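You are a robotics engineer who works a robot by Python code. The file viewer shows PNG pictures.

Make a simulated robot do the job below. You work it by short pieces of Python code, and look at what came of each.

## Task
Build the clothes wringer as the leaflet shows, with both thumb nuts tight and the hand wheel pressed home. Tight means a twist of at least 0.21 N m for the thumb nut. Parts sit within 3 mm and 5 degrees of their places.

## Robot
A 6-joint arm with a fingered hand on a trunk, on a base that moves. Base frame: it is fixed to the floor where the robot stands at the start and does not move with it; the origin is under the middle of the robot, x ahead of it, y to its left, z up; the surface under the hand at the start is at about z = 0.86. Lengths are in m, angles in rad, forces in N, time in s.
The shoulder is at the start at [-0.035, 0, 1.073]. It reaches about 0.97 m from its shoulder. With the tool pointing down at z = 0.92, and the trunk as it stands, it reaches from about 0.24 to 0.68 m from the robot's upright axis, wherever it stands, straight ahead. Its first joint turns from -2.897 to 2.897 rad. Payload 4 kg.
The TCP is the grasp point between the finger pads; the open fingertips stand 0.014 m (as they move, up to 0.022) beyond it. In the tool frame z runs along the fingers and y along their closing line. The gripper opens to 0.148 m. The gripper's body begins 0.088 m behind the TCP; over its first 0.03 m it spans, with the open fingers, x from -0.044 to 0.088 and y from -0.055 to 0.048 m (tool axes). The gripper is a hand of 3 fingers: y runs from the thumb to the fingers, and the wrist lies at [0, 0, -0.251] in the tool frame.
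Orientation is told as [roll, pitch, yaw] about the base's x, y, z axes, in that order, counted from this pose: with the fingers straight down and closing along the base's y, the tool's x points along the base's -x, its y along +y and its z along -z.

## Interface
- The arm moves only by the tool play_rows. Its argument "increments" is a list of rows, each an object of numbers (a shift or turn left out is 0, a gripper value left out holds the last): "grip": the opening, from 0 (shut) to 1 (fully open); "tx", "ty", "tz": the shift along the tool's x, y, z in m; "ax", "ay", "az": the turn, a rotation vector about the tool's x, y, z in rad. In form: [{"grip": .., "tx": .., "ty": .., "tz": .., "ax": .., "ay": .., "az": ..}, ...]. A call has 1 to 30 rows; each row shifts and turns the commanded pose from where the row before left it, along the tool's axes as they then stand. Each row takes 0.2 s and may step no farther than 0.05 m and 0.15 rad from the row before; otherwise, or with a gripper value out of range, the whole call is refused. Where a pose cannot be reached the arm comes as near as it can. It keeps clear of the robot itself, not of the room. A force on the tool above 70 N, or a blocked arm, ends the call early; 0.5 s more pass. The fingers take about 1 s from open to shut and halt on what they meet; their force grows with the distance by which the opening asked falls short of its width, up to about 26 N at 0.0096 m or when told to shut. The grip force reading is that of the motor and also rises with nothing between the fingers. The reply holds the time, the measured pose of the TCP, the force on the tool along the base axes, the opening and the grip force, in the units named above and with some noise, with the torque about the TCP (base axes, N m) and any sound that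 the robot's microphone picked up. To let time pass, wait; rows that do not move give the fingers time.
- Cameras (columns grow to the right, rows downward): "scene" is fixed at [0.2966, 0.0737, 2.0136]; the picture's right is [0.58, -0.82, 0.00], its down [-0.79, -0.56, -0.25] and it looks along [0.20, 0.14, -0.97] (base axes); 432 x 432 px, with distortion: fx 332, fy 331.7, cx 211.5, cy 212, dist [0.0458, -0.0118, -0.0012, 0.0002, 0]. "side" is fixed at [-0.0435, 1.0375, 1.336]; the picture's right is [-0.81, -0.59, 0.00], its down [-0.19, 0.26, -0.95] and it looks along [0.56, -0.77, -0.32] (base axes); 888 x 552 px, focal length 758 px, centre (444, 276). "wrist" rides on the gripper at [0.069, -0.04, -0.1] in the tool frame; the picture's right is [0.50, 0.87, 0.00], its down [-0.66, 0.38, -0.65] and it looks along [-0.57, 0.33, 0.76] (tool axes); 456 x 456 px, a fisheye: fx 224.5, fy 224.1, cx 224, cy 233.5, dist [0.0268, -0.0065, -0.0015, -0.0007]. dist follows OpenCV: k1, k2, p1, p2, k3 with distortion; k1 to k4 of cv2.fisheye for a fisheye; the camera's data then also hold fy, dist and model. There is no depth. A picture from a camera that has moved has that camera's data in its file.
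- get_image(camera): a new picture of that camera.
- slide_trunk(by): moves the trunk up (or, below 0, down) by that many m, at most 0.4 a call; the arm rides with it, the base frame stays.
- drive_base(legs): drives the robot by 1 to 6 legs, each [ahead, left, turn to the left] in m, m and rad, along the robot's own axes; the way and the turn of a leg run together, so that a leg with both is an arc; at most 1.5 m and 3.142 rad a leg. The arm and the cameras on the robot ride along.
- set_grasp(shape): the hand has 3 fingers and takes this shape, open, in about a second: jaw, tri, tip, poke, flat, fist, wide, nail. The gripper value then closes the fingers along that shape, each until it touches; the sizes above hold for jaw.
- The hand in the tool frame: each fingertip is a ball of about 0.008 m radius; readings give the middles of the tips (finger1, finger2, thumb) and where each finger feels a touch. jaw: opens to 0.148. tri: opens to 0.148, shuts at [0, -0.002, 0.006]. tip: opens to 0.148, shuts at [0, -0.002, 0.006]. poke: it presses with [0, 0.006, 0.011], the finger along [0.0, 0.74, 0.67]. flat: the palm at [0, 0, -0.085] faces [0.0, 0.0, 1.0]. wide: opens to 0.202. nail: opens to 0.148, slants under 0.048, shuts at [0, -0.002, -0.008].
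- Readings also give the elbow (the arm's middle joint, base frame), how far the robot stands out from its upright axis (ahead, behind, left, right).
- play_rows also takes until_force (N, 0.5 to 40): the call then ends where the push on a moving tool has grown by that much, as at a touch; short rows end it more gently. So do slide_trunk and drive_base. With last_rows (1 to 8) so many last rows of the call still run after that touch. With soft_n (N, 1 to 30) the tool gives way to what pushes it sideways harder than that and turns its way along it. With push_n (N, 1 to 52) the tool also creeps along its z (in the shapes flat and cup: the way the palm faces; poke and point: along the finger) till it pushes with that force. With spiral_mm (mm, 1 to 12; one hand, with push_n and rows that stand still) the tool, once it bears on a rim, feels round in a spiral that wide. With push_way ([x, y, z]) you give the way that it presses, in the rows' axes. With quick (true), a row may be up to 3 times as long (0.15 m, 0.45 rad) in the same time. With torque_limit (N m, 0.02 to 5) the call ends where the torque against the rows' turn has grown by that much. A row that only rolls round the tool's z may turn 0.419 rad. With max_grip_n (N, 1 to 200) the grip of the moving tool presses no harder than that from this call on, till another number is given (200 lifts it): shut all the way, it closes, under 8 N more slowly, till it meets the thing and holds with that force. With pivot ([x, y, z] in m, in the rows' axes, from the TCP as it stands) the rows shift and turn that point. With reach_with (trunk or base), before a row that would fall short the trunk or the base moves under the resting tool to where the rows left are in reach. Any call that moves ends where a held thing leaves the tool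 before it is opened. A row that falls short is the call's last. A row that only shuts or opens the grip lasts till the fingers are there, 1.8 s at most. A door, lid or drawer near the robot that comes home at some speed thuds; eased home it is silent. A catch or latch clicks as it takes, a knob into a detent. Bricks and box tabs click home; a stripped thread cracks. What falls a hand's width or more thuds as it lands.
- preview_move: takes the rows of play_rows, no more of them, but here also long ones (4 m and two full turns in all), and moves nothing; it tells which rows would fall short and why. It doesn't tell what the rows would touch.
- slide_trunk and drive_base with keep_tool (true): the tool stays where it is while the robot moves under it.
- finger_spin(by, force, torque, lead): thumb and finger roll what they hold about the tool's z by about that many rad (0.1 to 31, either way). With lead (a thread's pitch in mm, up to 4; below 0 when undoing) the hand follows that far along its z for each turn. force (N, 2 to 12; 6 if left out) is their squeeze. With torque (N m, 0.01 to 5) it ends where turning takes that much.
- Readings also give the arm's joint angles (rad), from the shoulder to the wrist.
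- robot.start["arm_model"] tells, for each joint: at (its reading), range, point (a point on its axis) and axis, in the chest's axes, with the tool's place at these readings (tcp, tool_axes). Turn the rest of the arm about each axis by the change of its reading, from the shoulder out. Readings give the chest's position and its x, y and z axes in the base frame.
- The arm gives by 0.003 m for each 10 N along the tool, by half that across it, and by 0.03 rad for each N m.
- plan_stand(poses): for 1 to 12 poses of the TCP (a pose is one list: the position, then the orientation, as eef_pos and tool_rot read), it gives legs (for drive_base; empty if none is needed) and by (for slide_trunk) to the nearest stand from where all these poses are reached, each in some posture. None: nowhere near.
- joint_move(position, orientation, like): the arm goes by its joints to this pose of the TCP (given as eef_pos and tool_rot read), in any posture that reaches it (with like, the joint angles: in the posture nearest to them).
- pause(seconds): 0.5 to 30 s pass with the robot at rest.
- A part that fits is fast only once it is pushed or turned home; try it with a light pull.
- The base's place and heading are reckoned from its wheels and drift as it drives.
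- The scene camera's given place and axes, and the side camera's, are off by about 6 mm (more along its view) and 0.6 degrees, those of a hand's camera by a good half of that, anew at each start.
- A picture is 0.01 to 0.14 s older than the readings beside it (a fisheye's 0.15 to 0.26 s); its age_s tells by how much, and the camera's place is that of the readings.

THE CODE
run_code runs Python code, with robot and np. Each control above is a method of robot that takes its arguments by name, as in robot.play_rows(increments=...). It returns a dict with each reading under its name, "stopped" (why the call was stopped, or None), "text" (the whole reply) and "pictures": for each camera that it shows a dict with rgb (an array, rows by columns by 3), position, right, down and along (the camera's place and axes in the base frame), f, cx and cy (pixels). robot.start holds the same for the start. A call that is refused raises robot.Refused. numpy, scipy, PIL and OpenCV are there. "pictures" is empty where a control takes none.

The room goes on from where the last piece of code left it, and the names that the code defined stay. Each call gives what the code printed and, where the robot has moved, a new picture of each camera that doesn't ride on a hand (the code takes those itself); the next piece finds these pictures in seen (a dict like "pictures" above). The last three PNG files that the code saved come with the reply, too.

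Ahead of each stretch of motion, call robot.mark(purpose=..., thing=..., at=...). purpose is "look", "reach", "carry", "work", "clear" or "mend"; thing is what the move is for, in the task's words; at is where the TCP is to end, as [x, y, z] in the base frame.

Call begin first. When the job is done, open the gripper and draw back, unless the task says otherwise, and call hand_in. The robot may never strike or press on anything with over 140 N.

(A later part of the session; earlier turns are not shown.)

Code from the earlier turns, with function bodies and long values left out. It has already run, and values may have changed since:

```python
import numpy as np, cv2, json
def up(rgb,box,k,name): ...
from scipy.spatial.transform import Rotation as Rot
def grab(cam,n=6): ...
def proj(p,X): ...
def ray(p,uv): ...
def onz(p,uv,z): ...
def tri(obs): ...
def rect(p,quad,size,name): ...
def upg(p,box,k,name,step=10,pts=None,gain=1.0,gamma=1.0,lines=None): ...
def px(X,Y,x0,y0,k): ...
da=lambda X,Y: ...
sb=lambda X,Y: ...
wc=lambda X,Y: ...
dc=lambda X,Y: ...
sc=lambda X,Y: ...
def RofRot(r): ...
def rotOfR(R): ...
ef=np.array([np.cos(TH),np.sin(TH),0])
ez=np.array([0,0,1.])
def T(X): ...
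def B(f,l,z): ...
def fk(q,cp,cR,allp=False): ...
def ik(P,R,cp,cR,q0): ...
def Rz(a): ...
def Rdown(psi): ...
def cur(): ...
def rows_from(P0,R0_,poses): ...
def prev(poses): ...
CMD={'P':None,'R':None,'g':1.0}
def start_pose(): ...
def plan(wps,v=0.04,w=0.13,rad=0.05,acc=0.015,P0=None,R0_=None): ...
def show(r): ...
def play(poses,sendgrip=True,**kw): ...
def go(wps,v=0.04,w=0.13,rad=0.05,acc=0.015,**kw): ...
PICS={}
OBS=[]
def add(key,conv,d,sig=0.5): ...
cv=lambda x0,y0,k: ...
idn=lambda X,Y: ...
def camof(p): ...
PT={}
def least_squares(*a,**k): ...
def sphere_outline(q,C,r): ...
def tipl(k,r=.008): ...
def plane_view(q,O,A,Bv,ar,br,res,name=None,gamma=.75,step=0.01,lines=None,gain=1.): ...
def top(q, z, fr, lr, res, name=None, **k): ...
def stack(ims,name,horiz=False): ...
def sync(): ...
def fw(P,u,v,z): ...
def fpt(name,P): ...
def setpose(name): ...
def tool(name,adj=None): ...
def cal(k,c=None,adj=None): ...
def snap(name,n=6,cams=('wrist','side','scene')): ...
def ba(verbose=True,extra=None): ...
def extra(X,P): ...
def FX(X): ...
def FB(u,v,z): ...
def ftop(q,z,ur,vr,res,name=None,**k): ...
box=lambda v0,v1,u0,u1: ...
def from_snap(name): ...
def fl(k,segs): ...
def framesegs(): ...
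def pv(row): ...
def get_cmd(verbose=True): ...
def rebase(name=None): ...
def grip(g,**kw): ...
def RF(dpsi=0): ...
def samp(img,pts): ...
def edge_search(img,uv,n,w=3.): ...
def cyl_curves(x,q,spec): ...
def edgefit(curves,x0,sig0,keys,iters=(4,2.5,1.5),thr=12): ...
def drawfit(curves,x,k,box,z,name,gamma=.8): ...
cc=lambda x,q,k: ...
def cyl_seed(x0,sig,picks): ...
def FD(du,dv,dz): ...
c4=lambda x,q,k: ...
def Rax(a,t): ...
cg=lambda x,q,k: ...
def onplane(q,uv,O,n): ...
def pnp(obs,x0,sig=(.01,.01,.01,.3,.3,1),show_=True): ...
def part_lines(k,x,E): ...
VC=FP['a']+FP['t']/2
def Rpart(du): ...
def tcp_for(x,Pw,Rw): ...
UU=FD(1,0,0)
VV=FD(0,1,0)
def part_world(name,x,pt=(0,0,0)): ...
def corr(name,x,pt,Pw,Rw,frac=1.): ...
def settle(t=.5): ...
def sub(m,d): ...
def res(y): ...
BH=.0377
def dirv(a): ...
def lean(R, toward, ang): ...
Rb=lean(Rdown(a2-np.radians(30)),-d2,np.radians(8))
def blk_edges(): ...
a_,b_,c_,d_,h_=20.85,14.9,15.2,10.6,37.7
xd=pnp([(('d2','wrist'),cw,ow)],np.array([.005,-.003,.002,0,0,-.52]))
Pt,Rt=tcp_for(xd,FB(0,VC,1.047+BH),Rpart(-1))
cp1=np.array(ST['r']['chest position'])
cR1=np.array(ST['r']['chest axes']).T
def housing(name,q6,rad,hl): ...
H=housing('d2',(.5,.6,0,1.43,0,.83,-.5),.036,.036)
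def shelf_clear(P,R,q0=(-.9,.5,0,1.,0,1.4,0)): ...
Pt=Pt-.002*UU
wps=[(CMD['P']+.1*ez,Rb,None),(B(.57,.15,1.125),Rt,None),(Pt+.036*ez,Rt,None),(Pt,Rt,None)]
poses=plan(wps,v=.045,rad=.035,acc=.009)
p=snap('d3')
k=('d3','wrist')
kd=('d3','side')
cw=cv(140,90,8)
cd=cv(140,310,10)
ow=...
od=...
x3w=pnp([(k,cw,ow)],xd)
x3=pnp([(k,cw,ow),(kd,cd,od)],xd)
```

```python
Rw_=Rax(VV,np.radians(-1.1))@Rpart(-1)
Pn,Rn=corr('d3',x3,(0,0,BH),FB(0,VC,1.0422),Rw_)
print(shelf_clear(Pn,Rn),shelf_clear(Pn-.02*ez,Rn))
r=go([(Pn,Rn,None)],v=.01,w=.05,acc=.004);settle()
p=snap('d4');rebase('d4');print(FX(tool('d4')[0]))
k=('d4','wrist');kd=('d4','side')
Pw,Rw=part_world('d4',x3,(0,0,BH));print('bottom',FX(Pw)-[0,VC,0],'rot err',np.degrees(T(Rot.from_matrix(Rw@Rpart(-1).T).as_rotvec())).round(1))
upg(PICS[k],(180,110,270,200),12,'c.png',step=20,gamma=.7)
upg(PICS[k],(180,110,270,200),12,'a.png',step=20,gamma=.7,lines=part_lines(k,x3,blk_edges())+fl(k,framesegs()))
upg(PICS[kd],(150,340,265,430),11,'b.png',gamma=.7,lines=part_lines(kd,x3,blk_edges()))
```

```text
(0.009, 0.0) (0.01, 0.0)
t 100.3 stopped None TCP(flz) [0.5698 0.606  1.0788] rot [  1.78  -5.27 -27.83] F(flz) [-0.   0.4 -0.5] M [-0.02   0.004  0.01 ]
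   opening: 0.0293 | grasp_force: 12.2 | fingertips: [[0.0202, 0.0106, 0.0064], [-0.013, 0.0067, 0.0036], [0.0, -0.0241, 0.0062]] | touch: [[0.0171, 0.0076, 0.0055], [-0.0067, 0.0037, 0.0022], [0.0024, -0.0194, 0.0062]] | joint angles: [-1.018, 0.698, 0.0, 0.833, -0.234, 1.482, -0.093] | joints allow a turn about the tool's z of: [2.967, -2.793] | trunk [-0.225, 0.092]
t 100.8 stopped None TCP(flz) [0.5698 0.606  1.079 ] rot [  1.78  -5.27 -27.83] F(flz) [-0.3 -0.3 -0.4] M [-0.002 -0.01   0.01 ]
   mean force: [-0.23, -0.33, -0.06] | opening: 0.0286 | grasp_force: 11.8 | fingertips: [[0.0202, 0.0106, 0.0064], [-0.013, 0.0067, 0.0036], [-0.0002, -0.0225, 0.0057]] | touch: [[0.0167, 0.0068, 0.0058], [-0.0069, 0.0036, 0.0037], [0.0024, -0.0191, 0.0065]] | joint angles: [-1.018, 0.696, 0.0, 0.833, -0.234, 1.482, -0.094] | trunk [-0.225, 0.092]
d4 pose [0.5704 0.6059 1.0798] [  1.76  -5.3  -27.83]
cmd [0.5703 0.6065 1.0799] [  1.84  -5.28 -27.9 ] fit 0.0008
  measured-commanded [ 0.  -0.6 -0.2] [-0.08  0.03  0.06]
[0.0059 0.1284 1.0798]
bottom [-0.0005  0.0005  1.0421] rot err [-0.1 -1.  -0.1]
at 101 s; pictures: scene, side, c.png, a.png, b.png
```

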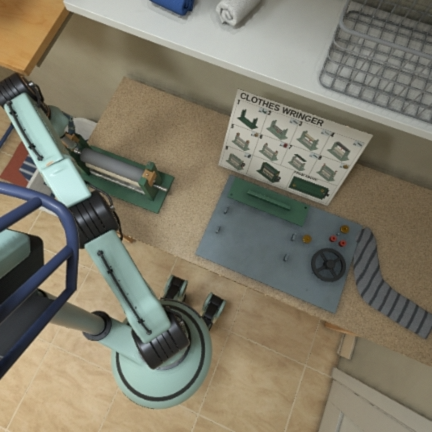

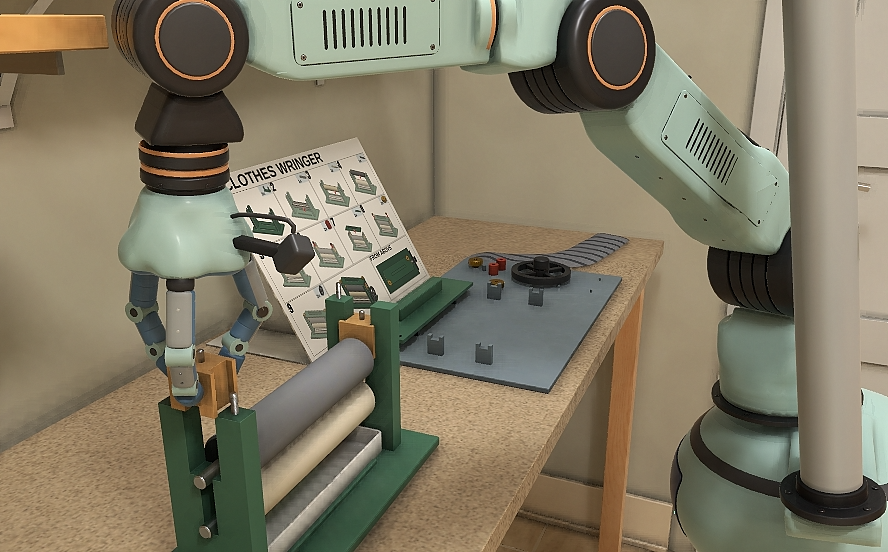

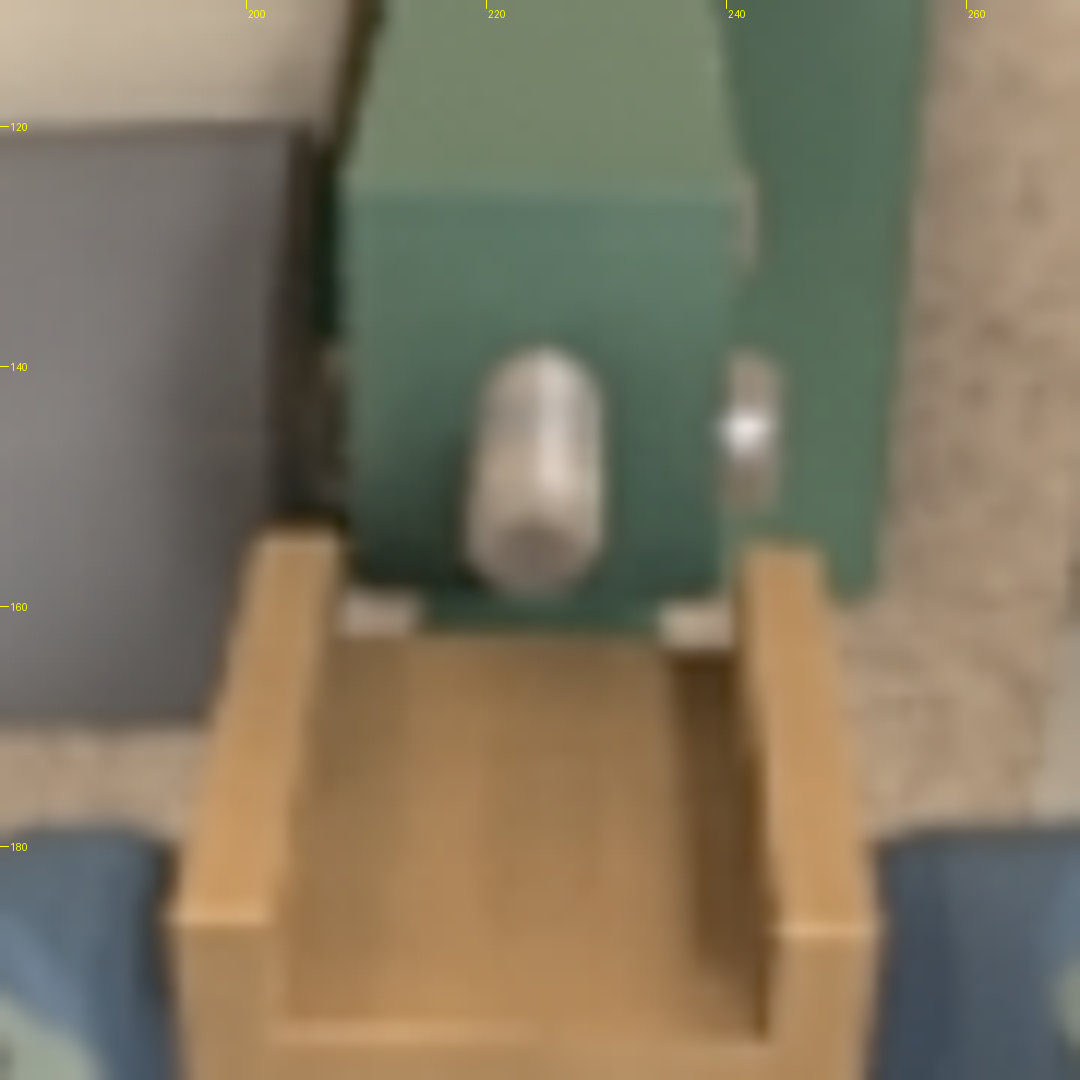

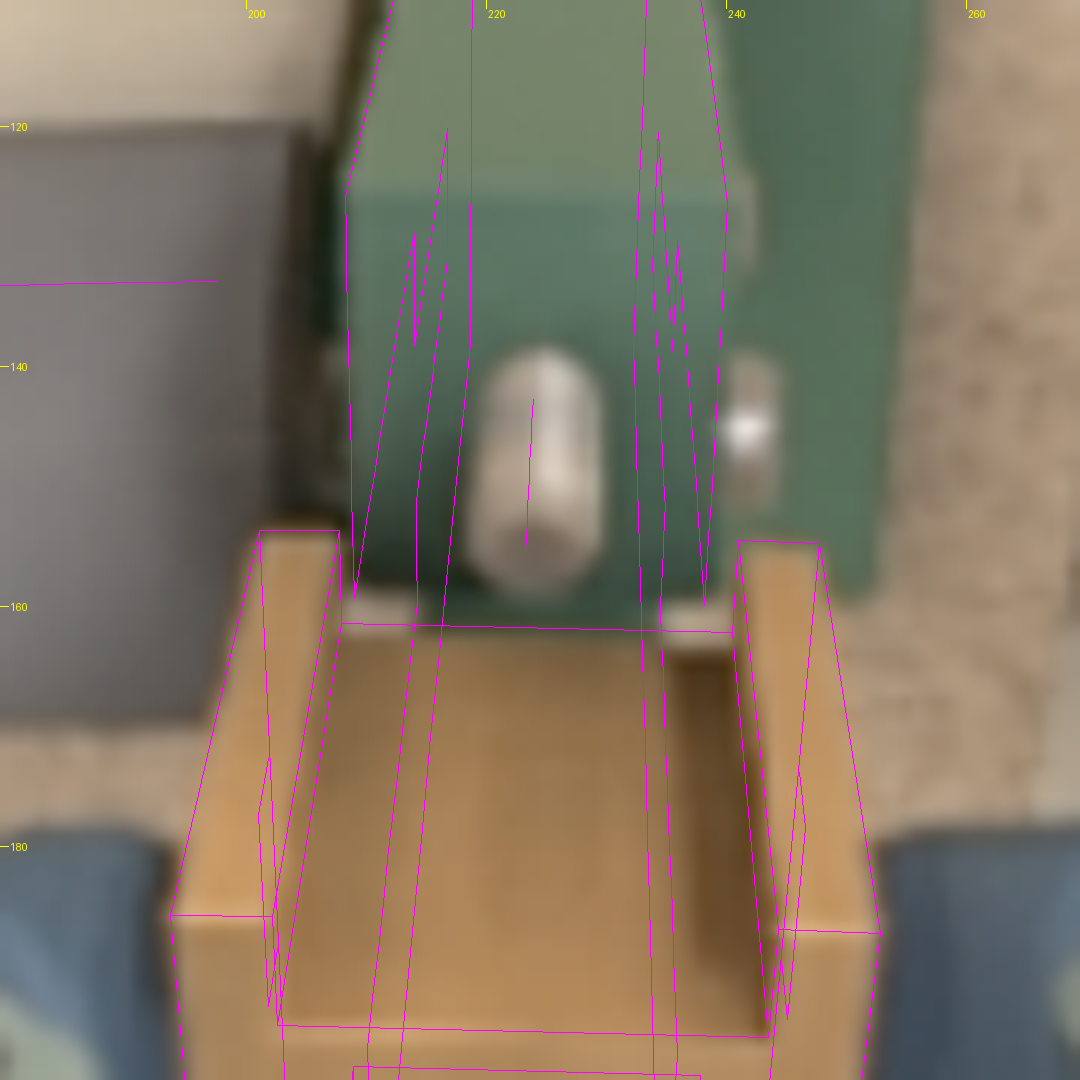

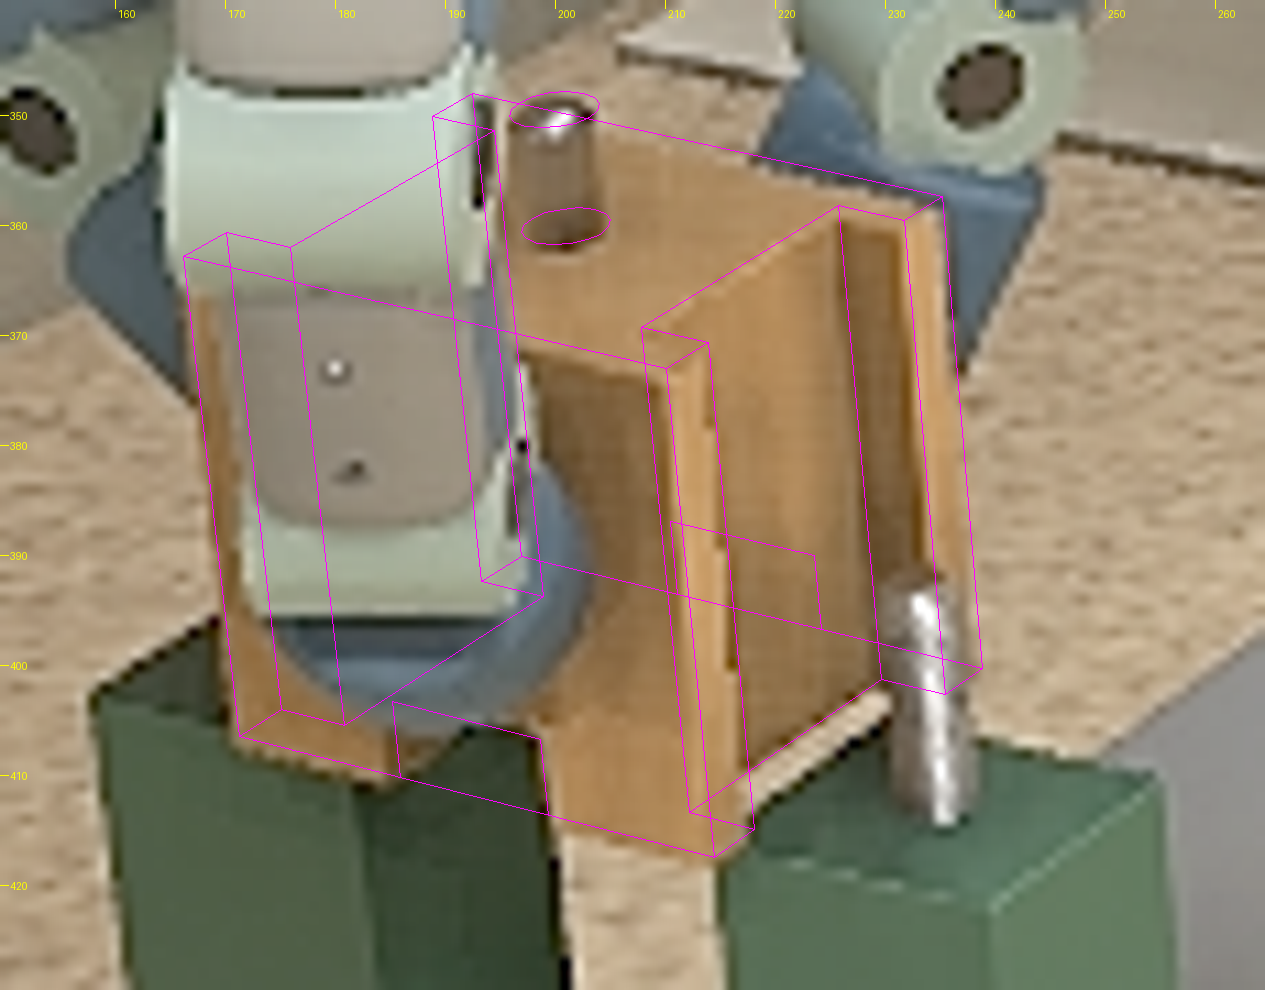

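```python
P0,R0c=CMD['P'].copy(),CMD['R'].copy()
Pe=P0+FD(0,-0.0003,-0.022)
robot.mark(purpose='carry',thing='left bearing block',at=[float(x) for x in Pe])
poses=[(P0+FD(0,-0.0003*min(1,(i+1)/2),-0.002*(i+1)),R0c,None) for i in range(11)]
r=play(poses,sendgrip=False,until_force=4)
settle();snap('d5');rebase('d5')
print(FX(part_world('d5',x3,(0,0,-BH))[0]),FX(part_world('d5',x3,(0,0,0))[0]))
upg(PICS['d5','wrist'],(100,100,356,356),4,'a.png',gamma=.7,lines=part_lines(('d5','wrist'),x3,blk_edges()))
```

```text
t 103.4 stopped None TCP(flz) [0.5708 0.606  1.0582] rot [  1.89  -5.27 -27.83] F(flz) [-1.1 -1.6  2.9] M [ 0.027 -0.016 -0.03 ]
   opening: 0.0285 | grasp_force: 11.6 | fingertips: [[0.0205, 0.012, 0.0061], [-0.013, 0.0067, 0.0036], [-0.0002, -0.0225, 0.0057]] | touch: [[0.0174, 0.0064, 0.006], [-0.0081, 0.007, 0.0082], [0.0016, -0.0191, 0.0056]] | joint angles: [-1.012, 0.693, 0.0, 0.902, -0.234, 1.417, -0.084] | joints allow a turn about the tool's z of: [2.967, -2.793] | trunk [-0.225, 0.092]
t 103.9 stopped None TCP(flz) [0.5707 0.6059 1.0579] rot [  1.78  -5.27 -27.94] F(flz) [ 0.6 -0.6  2.6] M [ 0.027 -0.016 -0.01 ]
   mean force: [-0.76, -0.43, 1.75] | opening: 0.0294 | grasp_force: 11.7 | fingertips: [[0.0205, 0.012, 0.0061], [-0.013, 0.0067, 0.0036], [-0.0002, -0.0225, 0.0057]] | touch: [[0.0175, 0.0073, 0.0058], [-0.0076, 0.0077, 0.0079], [0.0018, -0.018, 0.0066]] | joint angles: [-1.012, 0.691, 0.0, 0.904, -0.234, 1.415, -0.084] | trunk [-0.225, 0.092]
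d5 pose [0.5712 0.6052 1.058 ] [  1.83  -5.25 -27.94]
cmd [0.5701 0.6058 1.0578] [  1.84  -5.28 -27.9 ] fit 0.001
  measured-commanded [ 1.1 -0.6  0.2] [ 0.    0.03 -0.04]
[-0.0009  0.1277  1.0958] [-0.0003  0.1277  1.0581]
at 104 s; pictures: scene, side, a.png
```

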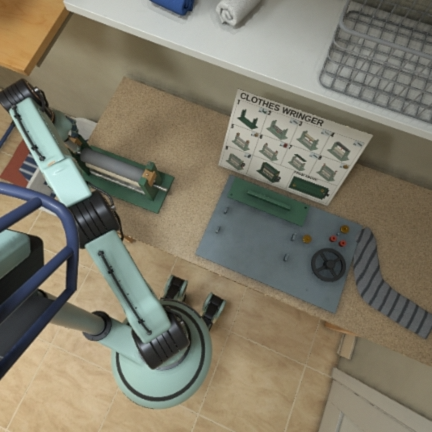

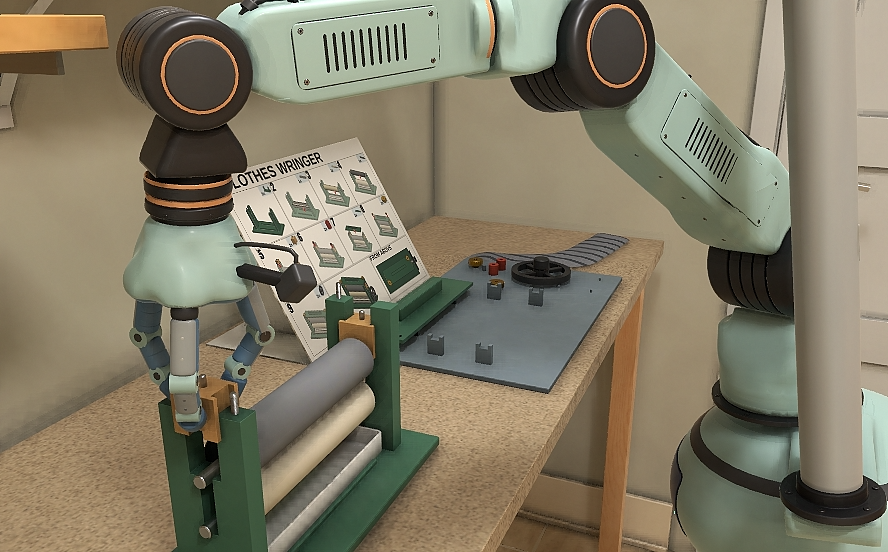

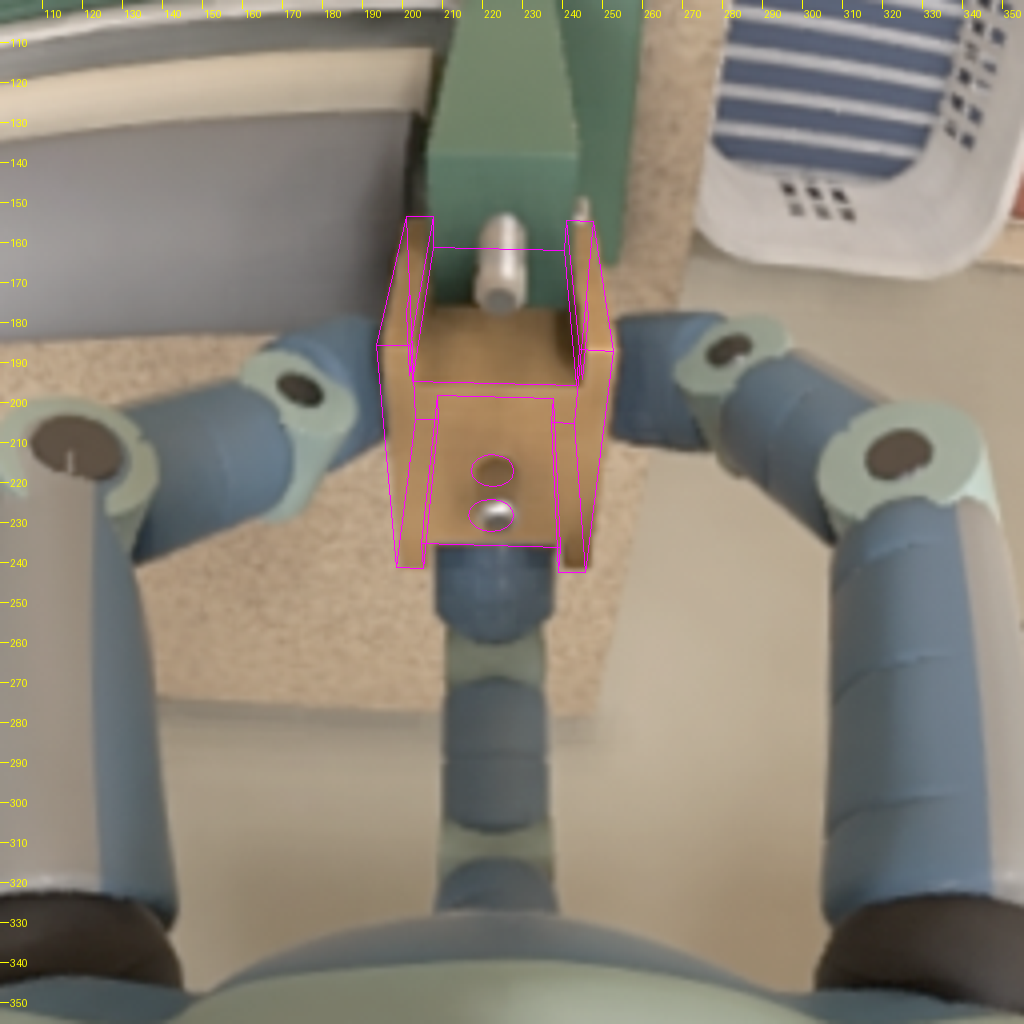

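```python
P0,R0c=CMD['P'].copy(),CMD['R'].copy()
up=-R0c[:,2]
print([shelf_clear(P0+ez*d-ef*k,R0c) for d,k in ((0,0),(.01,0),(.02,.001),(.03,.003),(.04,.005))])
Pe=P0+ez*.040-ef*.005
robot.mark(purpose='clear',thing='left bearing block',at=[float(x) for x in Pe])
poses=[(P0+ez*dz-ef*k,R0c,g) for dz,k,g in ((.001,0,.24),(.002,0,.30),(.004,0,.36),(.010,0,.40),(.020,.001,.40),(.032,.003,.40),(.040,.005,.40))]
r=play(poses)
settle();snap('d6');rebase('d6')
upg(PICS['d6','wrist'],(130,100,330,300),5,'a.png',gamma=.7,lines=fl(('d6','wrist'),framesegs()))
upg(PICS['d6','side'],(140,370,290,520),7,'b.png',gamma=.7)
```

```text
[(0.011, 0.0), (0.01, 0.0), (0.011, 0.0), (0.013, 0.0), (0.015, 0.0)]
t 105.6 stopped None TCP(flz) [0.5648 0.6062 1.097 ] rot [  1.78  -5.27 -27.83] F(flz) [ 0.5 -1.   0.1] M [ 0.029 -0.007  0.03 ]
   opening: 0.0599 | grasp_force: 0.1 | fingertips: [[0.0326, 0.0191, 0.0061], [-0.0317, 0.0183, 0.0054], [0.0, -0.0379, 0.0064]] | joint angles: [-1.028, 0.684, 0.0, 0.806, -0.234, 1.522, -0.093] | joints allow a turn about the tool's z of: [2.967, -2.793] | trunk [-0.225, 0.092]
t 106.1 stopped None TCP(flz) [0.5649 0.6061 1.0969] rot [  1.78  -5.27 -27.83] F(flz) [-0.2 -0.5 -0.4] M [-0.014 -0.017 -0.01 ]
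   mean force: [0.09, 0.22, 0.04] | opening: 0.0599 | grasp_force: 0.0 | fingertips: [[0.0326, 0.0191, 0.0061], [-0.0317, 0.0183, 0.0054], [0.0, -0.0379, 0.0064]] | joint angles: [-1.028, 0.684, 0.0, 0.806, -0.234, 1.524, -0.093] | trunk [-0.225, 0.092]
d6 pose [0.5659 0.6053 1.0971] [  1.83  -5.31 -27.81]
cmd [0.5652 0.6057 1.0975] [  1.84  -5.29 -27.91] fit 0.0009
  measured-commanded [ 0.7 -0.4 -0.4] [-0.01 -0.02  0.1 ]
at 106 s; pictures: scene, side, a.png, b.png
```

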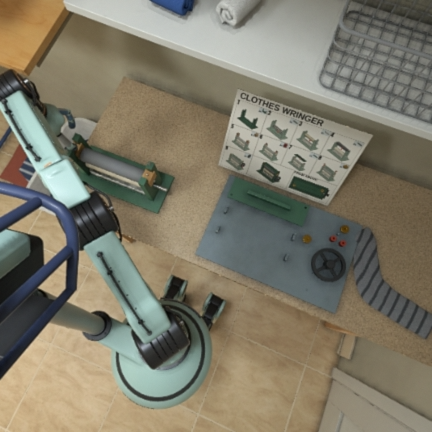

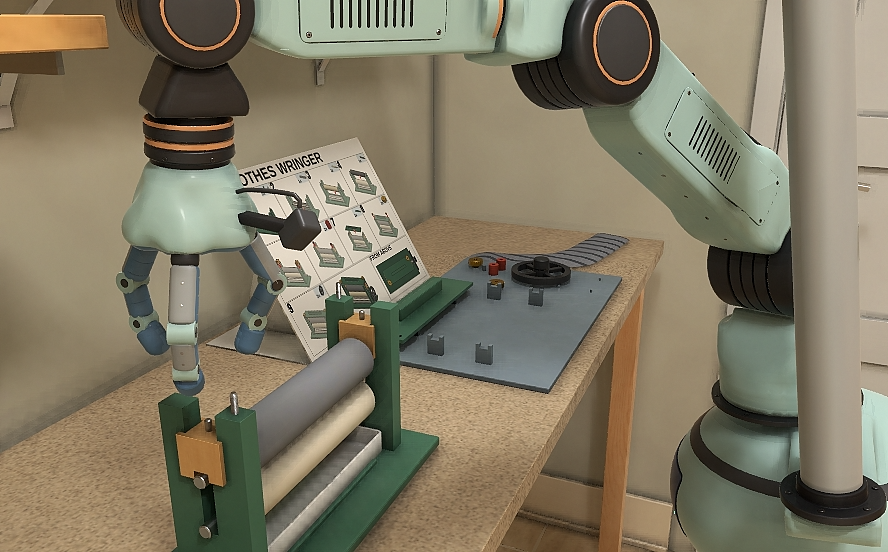

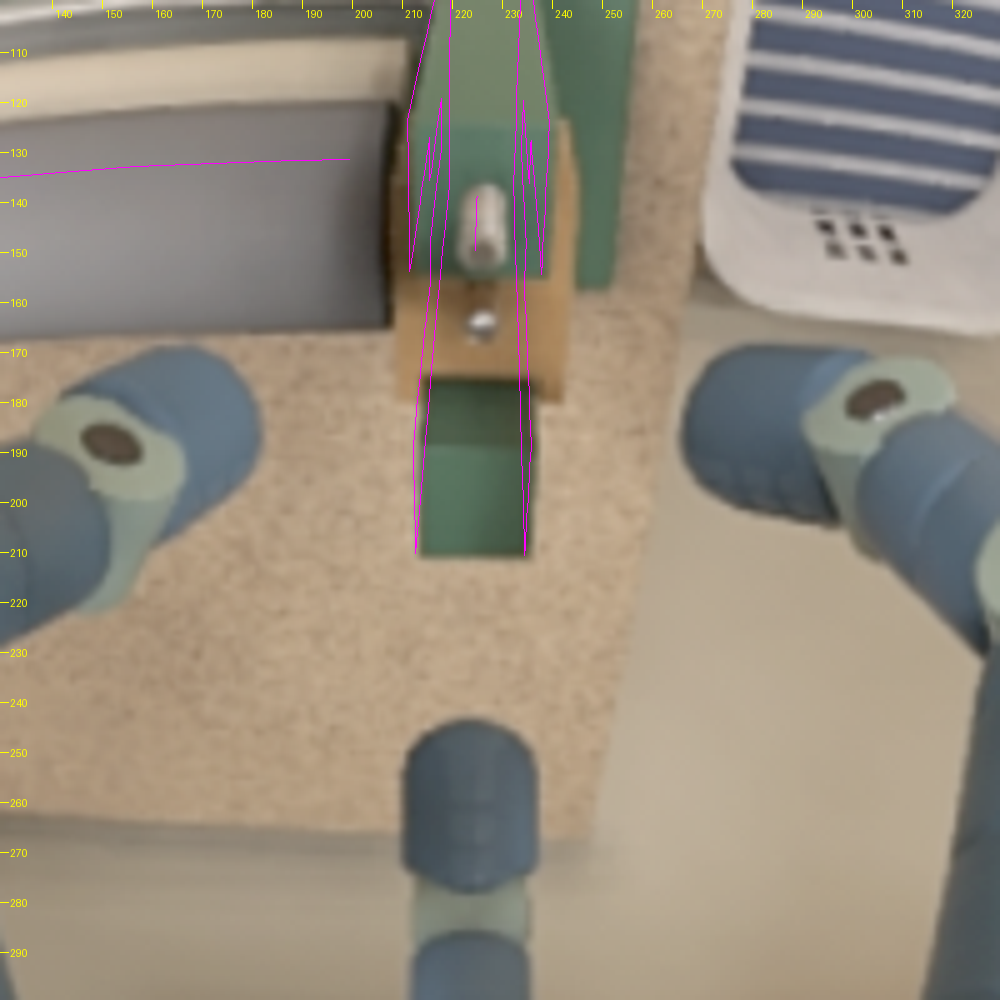

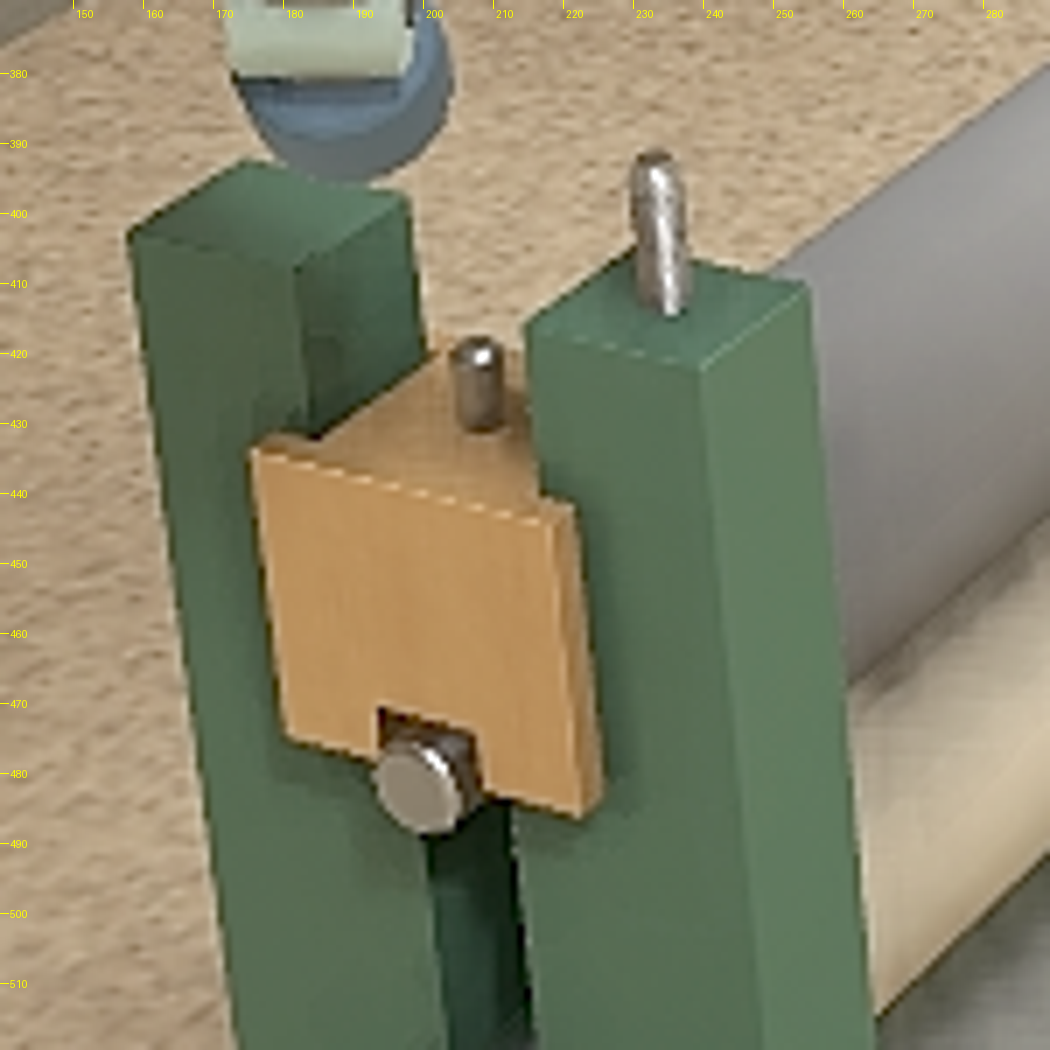

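```python
add(('d6','wrist'),cv(130,100,5),{'pinL':(481,325)})
add(('d6','side'),cv(140,370,7),{'pinL':(477,346)})
print([o for o in OBS if o[1]=='pinR'])
X,e=tri([(cal(('d6','wrist')),cv(130,100,5)(481,325)),(cal(('d6','side')),cv(140,370,7)(477,346))]);print(FX(X),e)
print(sorted(set(k[0] for k in PICS)))
for k in PICS:
    if k[1]=='wrist':
        q=cal(k);X=B(.648,-.305,.88);d=X-q['position'];uv=proj(q,X)[0]
        if 0<uv[0]<456 and 0<uv[1]<456 and d@q['along']>0: print(k,np.linalg.norm(d).round(3),uv.round())
upg(PICS['d6','side'],(455,240,585,310),8,'a.png',gamma=.7)
```

```text
[(('b8', 'wrist'), 'pinR', array([219.125, 175.25 ]), 0.5), (('b8', 'side'), 'pinR', array([361.2273, 310.4091]), 0.5)]
[-0.0013  0.1288  1.0287] [array([-0.1, -0.2]), array([-0.2, -0.1])]
['b1', 'b2', 'b3', 'b4', 'b5', 'b6', 'b7', 'b8', 'c1', 'c2', 'c3', 'c4', 'c5', 'd1', 'd2', 'd3', 'd4', 'd5', 'd6', 'g1', 'g2', 'g3', 'g4', 's0', 's1', 't1', 't2', 't3', 't4', 't5', 't6', 't7']
('s0', 'wrist') 0.567 [102. 190.]
('s1', 'wrist') 0.566 [102. 189.]
('t1', 'wrist') 0.409 [267. 300.]
('t2', 'wrist') 0.375 [267. 335.]
('t3', 'wrist') 0.362 [269. 352.]
('t4', 'wrist') 0.92 [135. 333.]
('t5', 'wrist') 0.868 [122. 380.]
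('t6', 'wrist') 0.868 [121. 384.]
('t7', 'wrist') 0.915 [131. 337.]
('c1', 'wrist') 0.404 [201. 328.]
('c2', 'wrist') 0.387 [203. 357.]
('c3', 'wrist') 0.915 [134. 332.]
('c4', 'wrist') 0.883 [129. 359.]
('c5', 'wrist') 0.871 [128. 378.]
('g1', 'wrist') 0.388 [163. 323.]
('g2', 'wrist') 0.369 [157. 347.]
('g3', 'wrist') 0.907 [132. 342.]
('g4', 'wrist') 0.888 [128. 358.]
('b1', 'wrist') 0.311 [136. 285.]
('b2', 'wrist') 0.293 [129. 314.]
('d1', 'wrist') 0.23 [155. 220.]
('d2', 'wrist') 0.199 [142. 247.]
at 106 s; pictures: a.png
```

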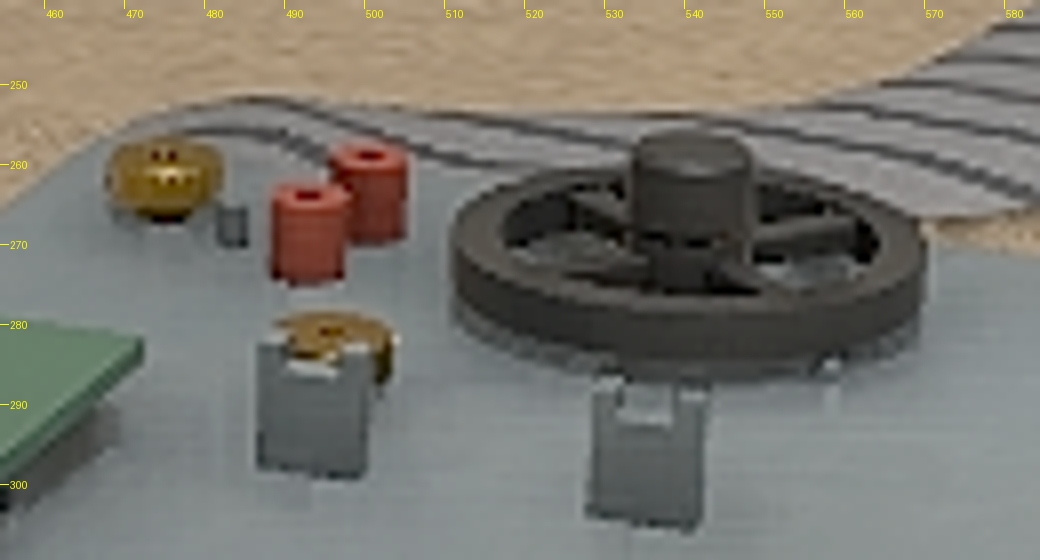

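```python
im1=top(('d2','wrist'),.882,(.60,.73),(-.18,-.36),.0002,gamma=.7)
im1.save('a.png')
upg(PICS['d2','wrist'],(90,190,200,300),9,'b.png',gamma=.7)
print([ (n,T(PT[n])) for n in PT if not n.startswith('T:')])
```

```text
[('Lb_in_back', array([0.608 , 0.5977, 1.0396])), ('Lb_in_front', array([0.5858, 0.5958, 1.0386])), ('Lb_out_back', array([0.6083, 0.6171, 1.0395])), ('Lb_out_front', array([0.5853, 0.6163, 1.039 ])), ('Lf_in_front', array([0.5296, 0.5951, 1.0388])), ('R_bot_out_front', array([0.5318, 0.3412, 0.8674])), ('Rf_in_front', array([0.5331, 0.357 , 1.0388])), ('Rf_out_front', array([0.533 , 0.3389, 1.0386])), ('base_R_front', array([0.4985, 0.3075, 0.8648])), ('blk1_pin', array([ 0.4543, -0.3113,  0.9097])), ('blk2_pin', array([ 0.68  , -0.2196,  0.9095])), ('cream_L', array([0.5238, 0.1089, 0.8927])), ('grey_L', array([0.5993, 0.1091, 0.8929])), ('holeL', array([0.6578, 0.0903, 0.8819])), ('holeR', array([ 0.7154, -0.1655,  0.8822])), ('leaf_BL', array([0.7539, 0.1819, 0.8569])), ('leaf_BR', array([ 0.7625, -0.2383,  0.8559])), ('leaf_TL', array([0.9036, 0.1846, 1.1176])), ('leaf_TR', array([ 0.9109, -0.2352,  1.1174])), ('leaf_nutL', array([ 0.7757, -0.101 ,  0.8876])), ('leaf_nutR', array([ 0.7877, -0.1948,  0.9059])), ('mat_LF', array([0.417 , 0.1255, 0.8584])), ('mat_RF', array([ 0.4181, -0.3724,  0.8625])), ('nut1', array([ 0.6145, -0.208 ,  0.8782])), ('nut2', array([ 0.6978, -0.317 ,  0.8774])), ('peg1', array([ 0.4522, -0.2645,  0.8642])), ('red1', array([ 0.6494, -0.2882,  0.8824])), ('red2', array([ 0.6462, -0.3227,  0.8826])), ('shelf_b', array([0.6042, 0.616 , 1.3117])), ('shelf_t', array([0.6046, 0.6155, 1.3326])), ('wheel', array([ 0.558 , -0.3012,  0.9013])), ('bar_LB', array([0.7278, 0.1029, 0.88  ])), ('bar_LF', array([0.6466, 0.1023, 0.8789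])), ('bar_RB', array([ 0.7287, -0.1778,  0.8811])), ('bar_RF', array([ 0.6487, -0.1791,  0.8771])), ('mat_LB', array([0.7369, 0.1266, 0.8597])), ('pinR', array([0.5698, 0.3493, 1.0282]))]
at 106 s; pictures: a.png, b.png
```

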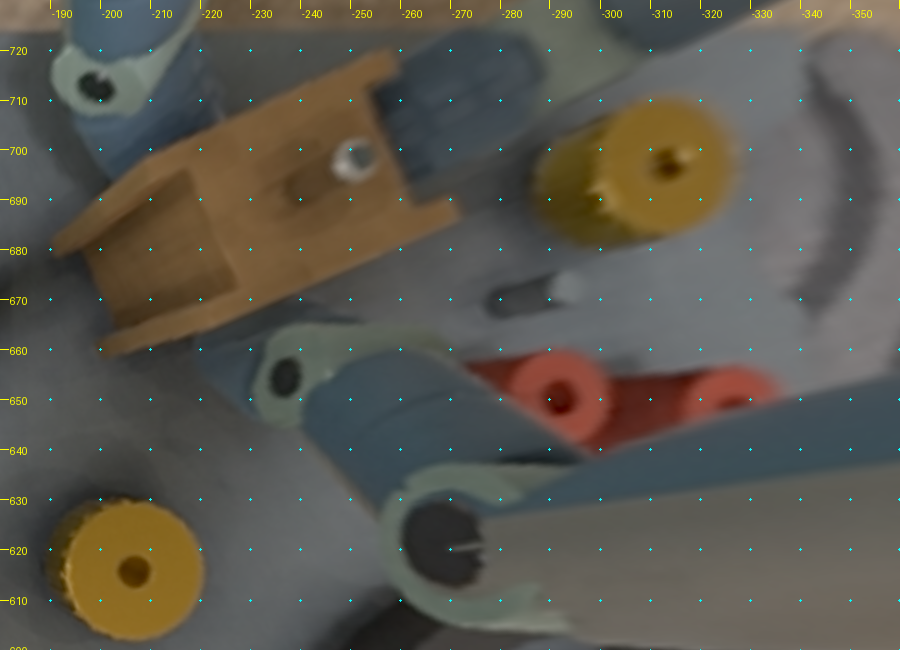

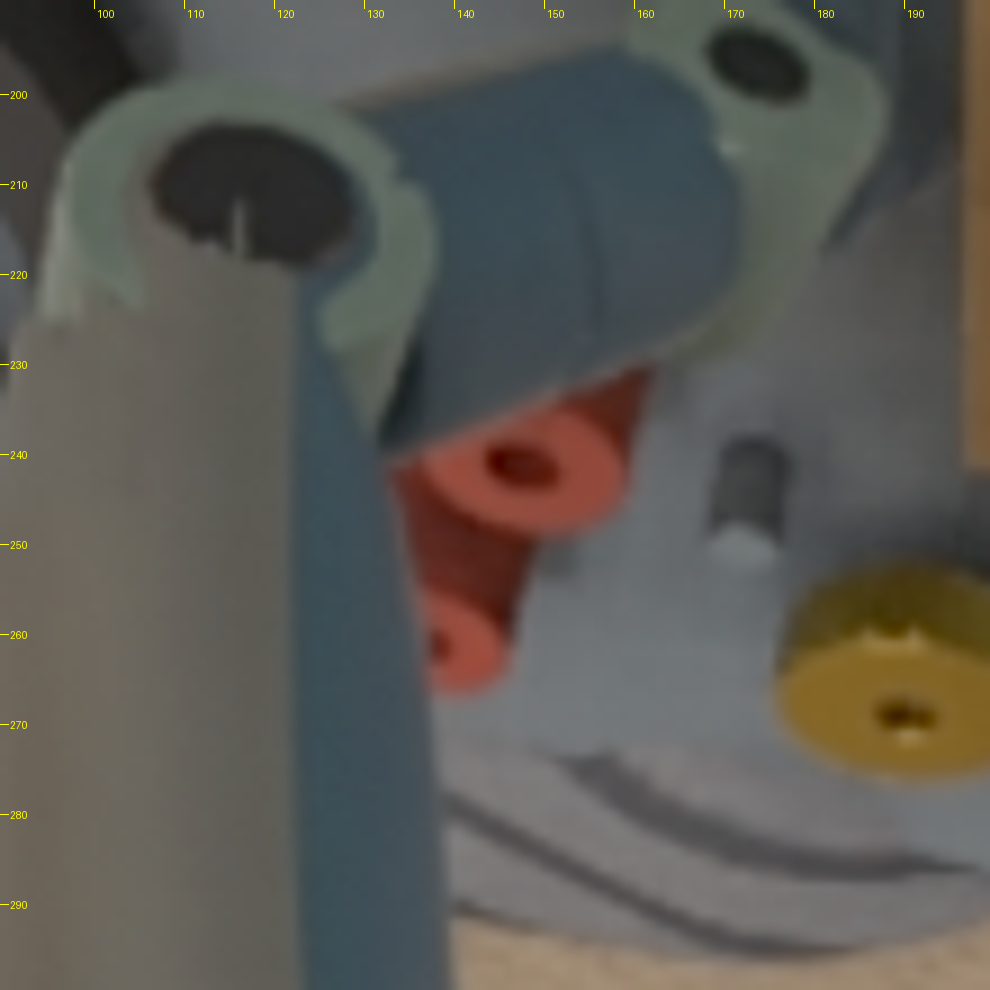

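```python
top(('d1','wrist'),.882,(.58,.73),(-.18,-.38),.0002,gamma=.7).save('a.png')
top(('b1','wrist'),.882,(.58,.73),(-.18,-.38),.0002,gamma=.7).save('b.png')
top(('d6','scene'),.882,(.48,.73),(-.16,-.42),.0003,gamma=.7).save('c.png')
```

```text
at 106 s; pictures: a.png, b.png, c.png
```

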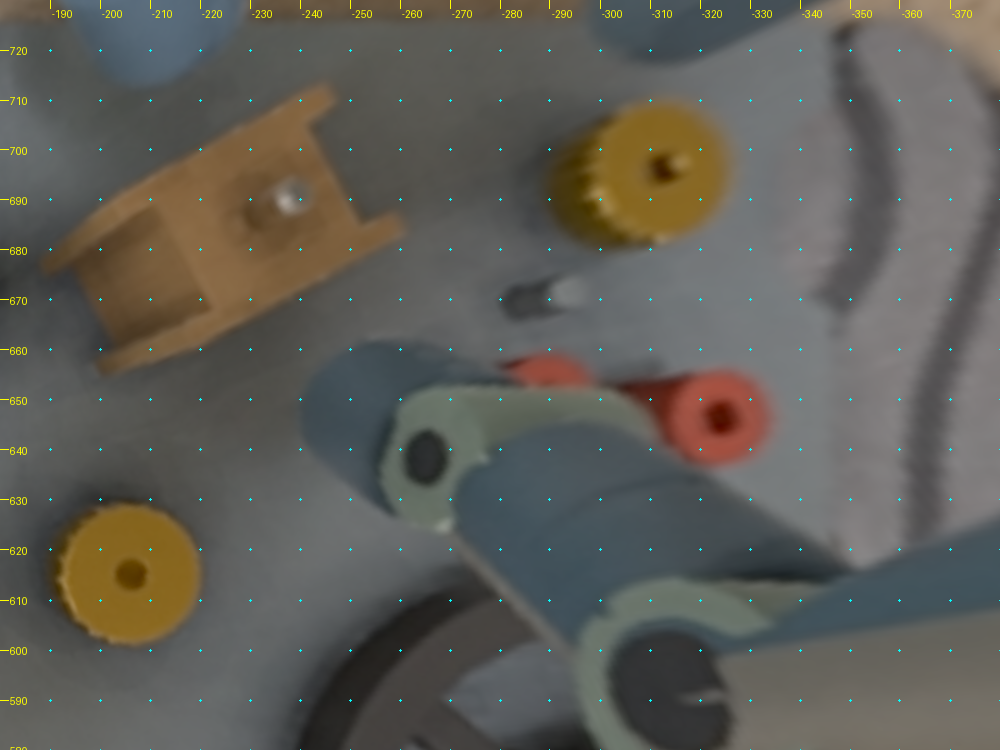

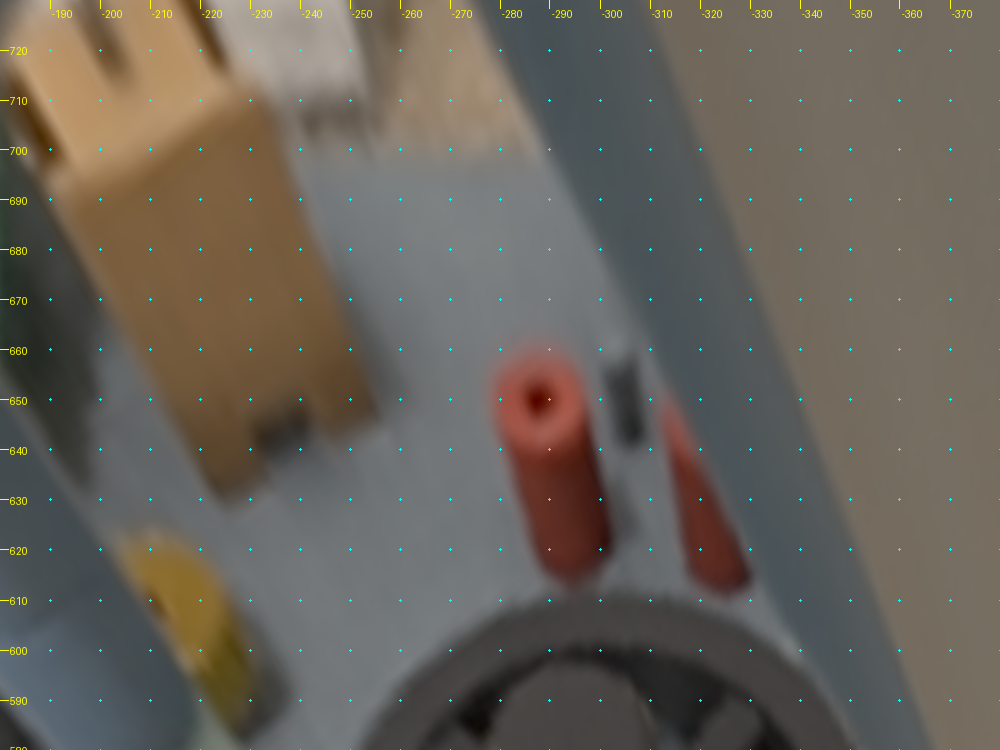

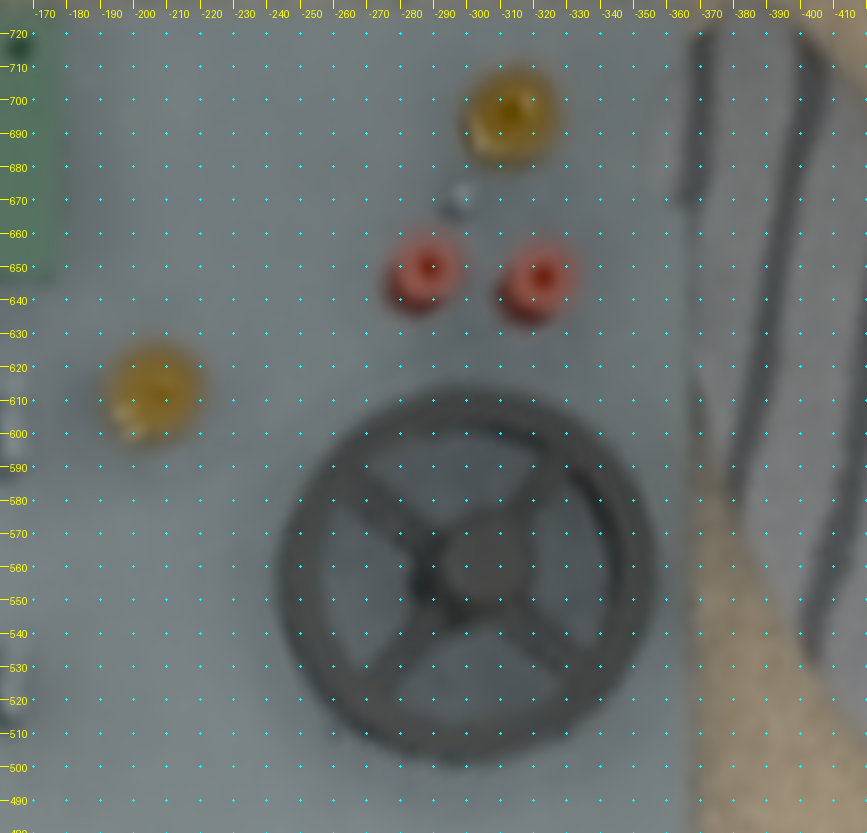

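```python
def fprof(key,ang,name=None,res=.0001,rr=(0,.06),zr=(-.03,.03)):
    q=cal(key);R=q['R'];d=R@np.array([np.cos(ang),np.sin(ang),0]);n=np.cross(d,R[:,2])
    v=q['tcp']-q['position'];print(key,'view angle off normal',np.degrees(np.arccos(abs(v@n)/np.linalg.norm(v))).round(0),'dist',np.linalg.norm(v).round(2))
    return plane_view(q,q['tcp'],d,R[:,2],rr,zr,res,name,gamma=.7)
for k in PICS:
    if k[1]=='side':
        q=cal(k);R=q['R'];v=q['tcp']-q['position'];uv=proj(q,q['tcp'])[0]
        o=[]
        for ang in (np.radians(30),np.radians(150),np.radians(-90)):
            d=R@np.array([np.cos(ang),np.sin(ang),0]);n=np.cross(d,R[:,2]);o.append(int(np.degrees(np.arccos(abs(v@n)/np.linalg.norm(v)))))
        print(k[0],o,np.linalg.norm(v).round(2),uv.round(),PICS[k]['tips'][2])
upg(PICS['d6','side'],(110,270,300,400),6,'a.png',gamma=.7)
```

```text
s0 [55, 8, 65] 1.13 [600. 111.] [ 0.0002 -0.0819  0.0053]
s1 [54, 8, 65] 1.13 [600. 111.] [ 0.0002 -0.0819  0.0053]
t1 [48, 74, 20] 1.22 [574. 245.] [ 0.0005 -0.059   0.0059]
t2 [48, 75, 23] 1.24 [566. 285.] [-0.0009 -0.0537  0.0065]
t3 [49, 75, 25] 1.25 [565. 304.] [ 0.0006 -0.0439  0.0058]
t4 [29, 84, 40] 0.72 [278. 277.] [-0.0003 -0.0448  0.0048]
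t5 [39, 85, 45] 0.8 [293. 460.] [-0.0003 -0.0448  0.0048]
t6 [40, 85, 46] 0.8 [293. 474.] [-0.0003 -0.0448  0.0048]
t7 [31, 85, 39] 0.72 [279. 298.] [-0.0005 -0.0527  0.0056]
c1 [44, 79, 26] 1.19 [504. 278.] [-0.0005 -0.0527  0.0056]
c2 [45, 79, 28] 1.2 [506. 310.] [ 0.     -0.0361  0.0064]
c3 [30, 84, 39] 0.72 [282. 280.] [-0.0004 -0.0353  0.0058]
c4 [35, 85, 42] 0.76 [293. 386.] [-0.0004 -0.0353  0.0058]
c5 [37, 85, 45] 0.79 [296. 442.] [-0.0004 -0.0353  0.0058]
g1 [41, 83, 29] 1.2 [462. 278.] [-0.0002 -0.0494  0.0058]
g2 [42, 83, 30] 1.22 [460. 304.] [ 0.0003 -0.0369  0.0054]
g3 [32, 84, 40] 0.73 [284. 317.] [ 0.0003 -0.0369  0.0054]
g4 [36, 84, 44] 0.76 [289. 402.] [ 0.     -0.036   0.0047]
b1 [38, 28, 84] 1.4 [597. 243.] [ 0.0003 -0.04    0.0069]
b2 [39, 29, 84] 1.42 [596. 265.] [ 0.0001 -0.0227  0.0057]
b3 [39, 31, 85] 0.81 [362. 264.] [ 0.0004 -0.0237  0.0055]
b4 [33, 36, 88] 0.81 [364. 269.] [ 0.0004 -0.0231  0.0048]
b5 [33, 36, 88] 0.81 [364. 268.] [ 0.0004 -0.0231  0.0048]
b6 [33, 37, 87] 0.82 [366. 278.] [ 0.001  -0.0227  0.0055]
b7 [33, 37, 87] 0.82 [366. 285.] [ 0.0008 -0.0225  0.0051]
b8 [32, 36, 87] 0.81 [365. 249.] [ 0.0001 -0.037   0.0059]
d1 [43, 83, 32] 1.39 [465. 240.] [-0.0002 -0.035   0.0058]
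d2 [43, 83, 33] 1.41 [464. 260.] [ 0.     -0.0224  0.0056]
d3 [85, 43, 36] 0.62 [198. 351.] [ 0.     -0.0241  0.0062]
d4 [81, 47, 34] 0.62 [194. 359.] [-0.0002 -0.0225  0.0057]
d5 [81, 48, 35] 0.63 [196. 383.] [-0.0002 -0.0225  0.0057]
d6 [81, 46, 33] 0.62 [196. 339.] [ 0.     -0.0379  0.0064]
at 106 s; pictures: a.png
```

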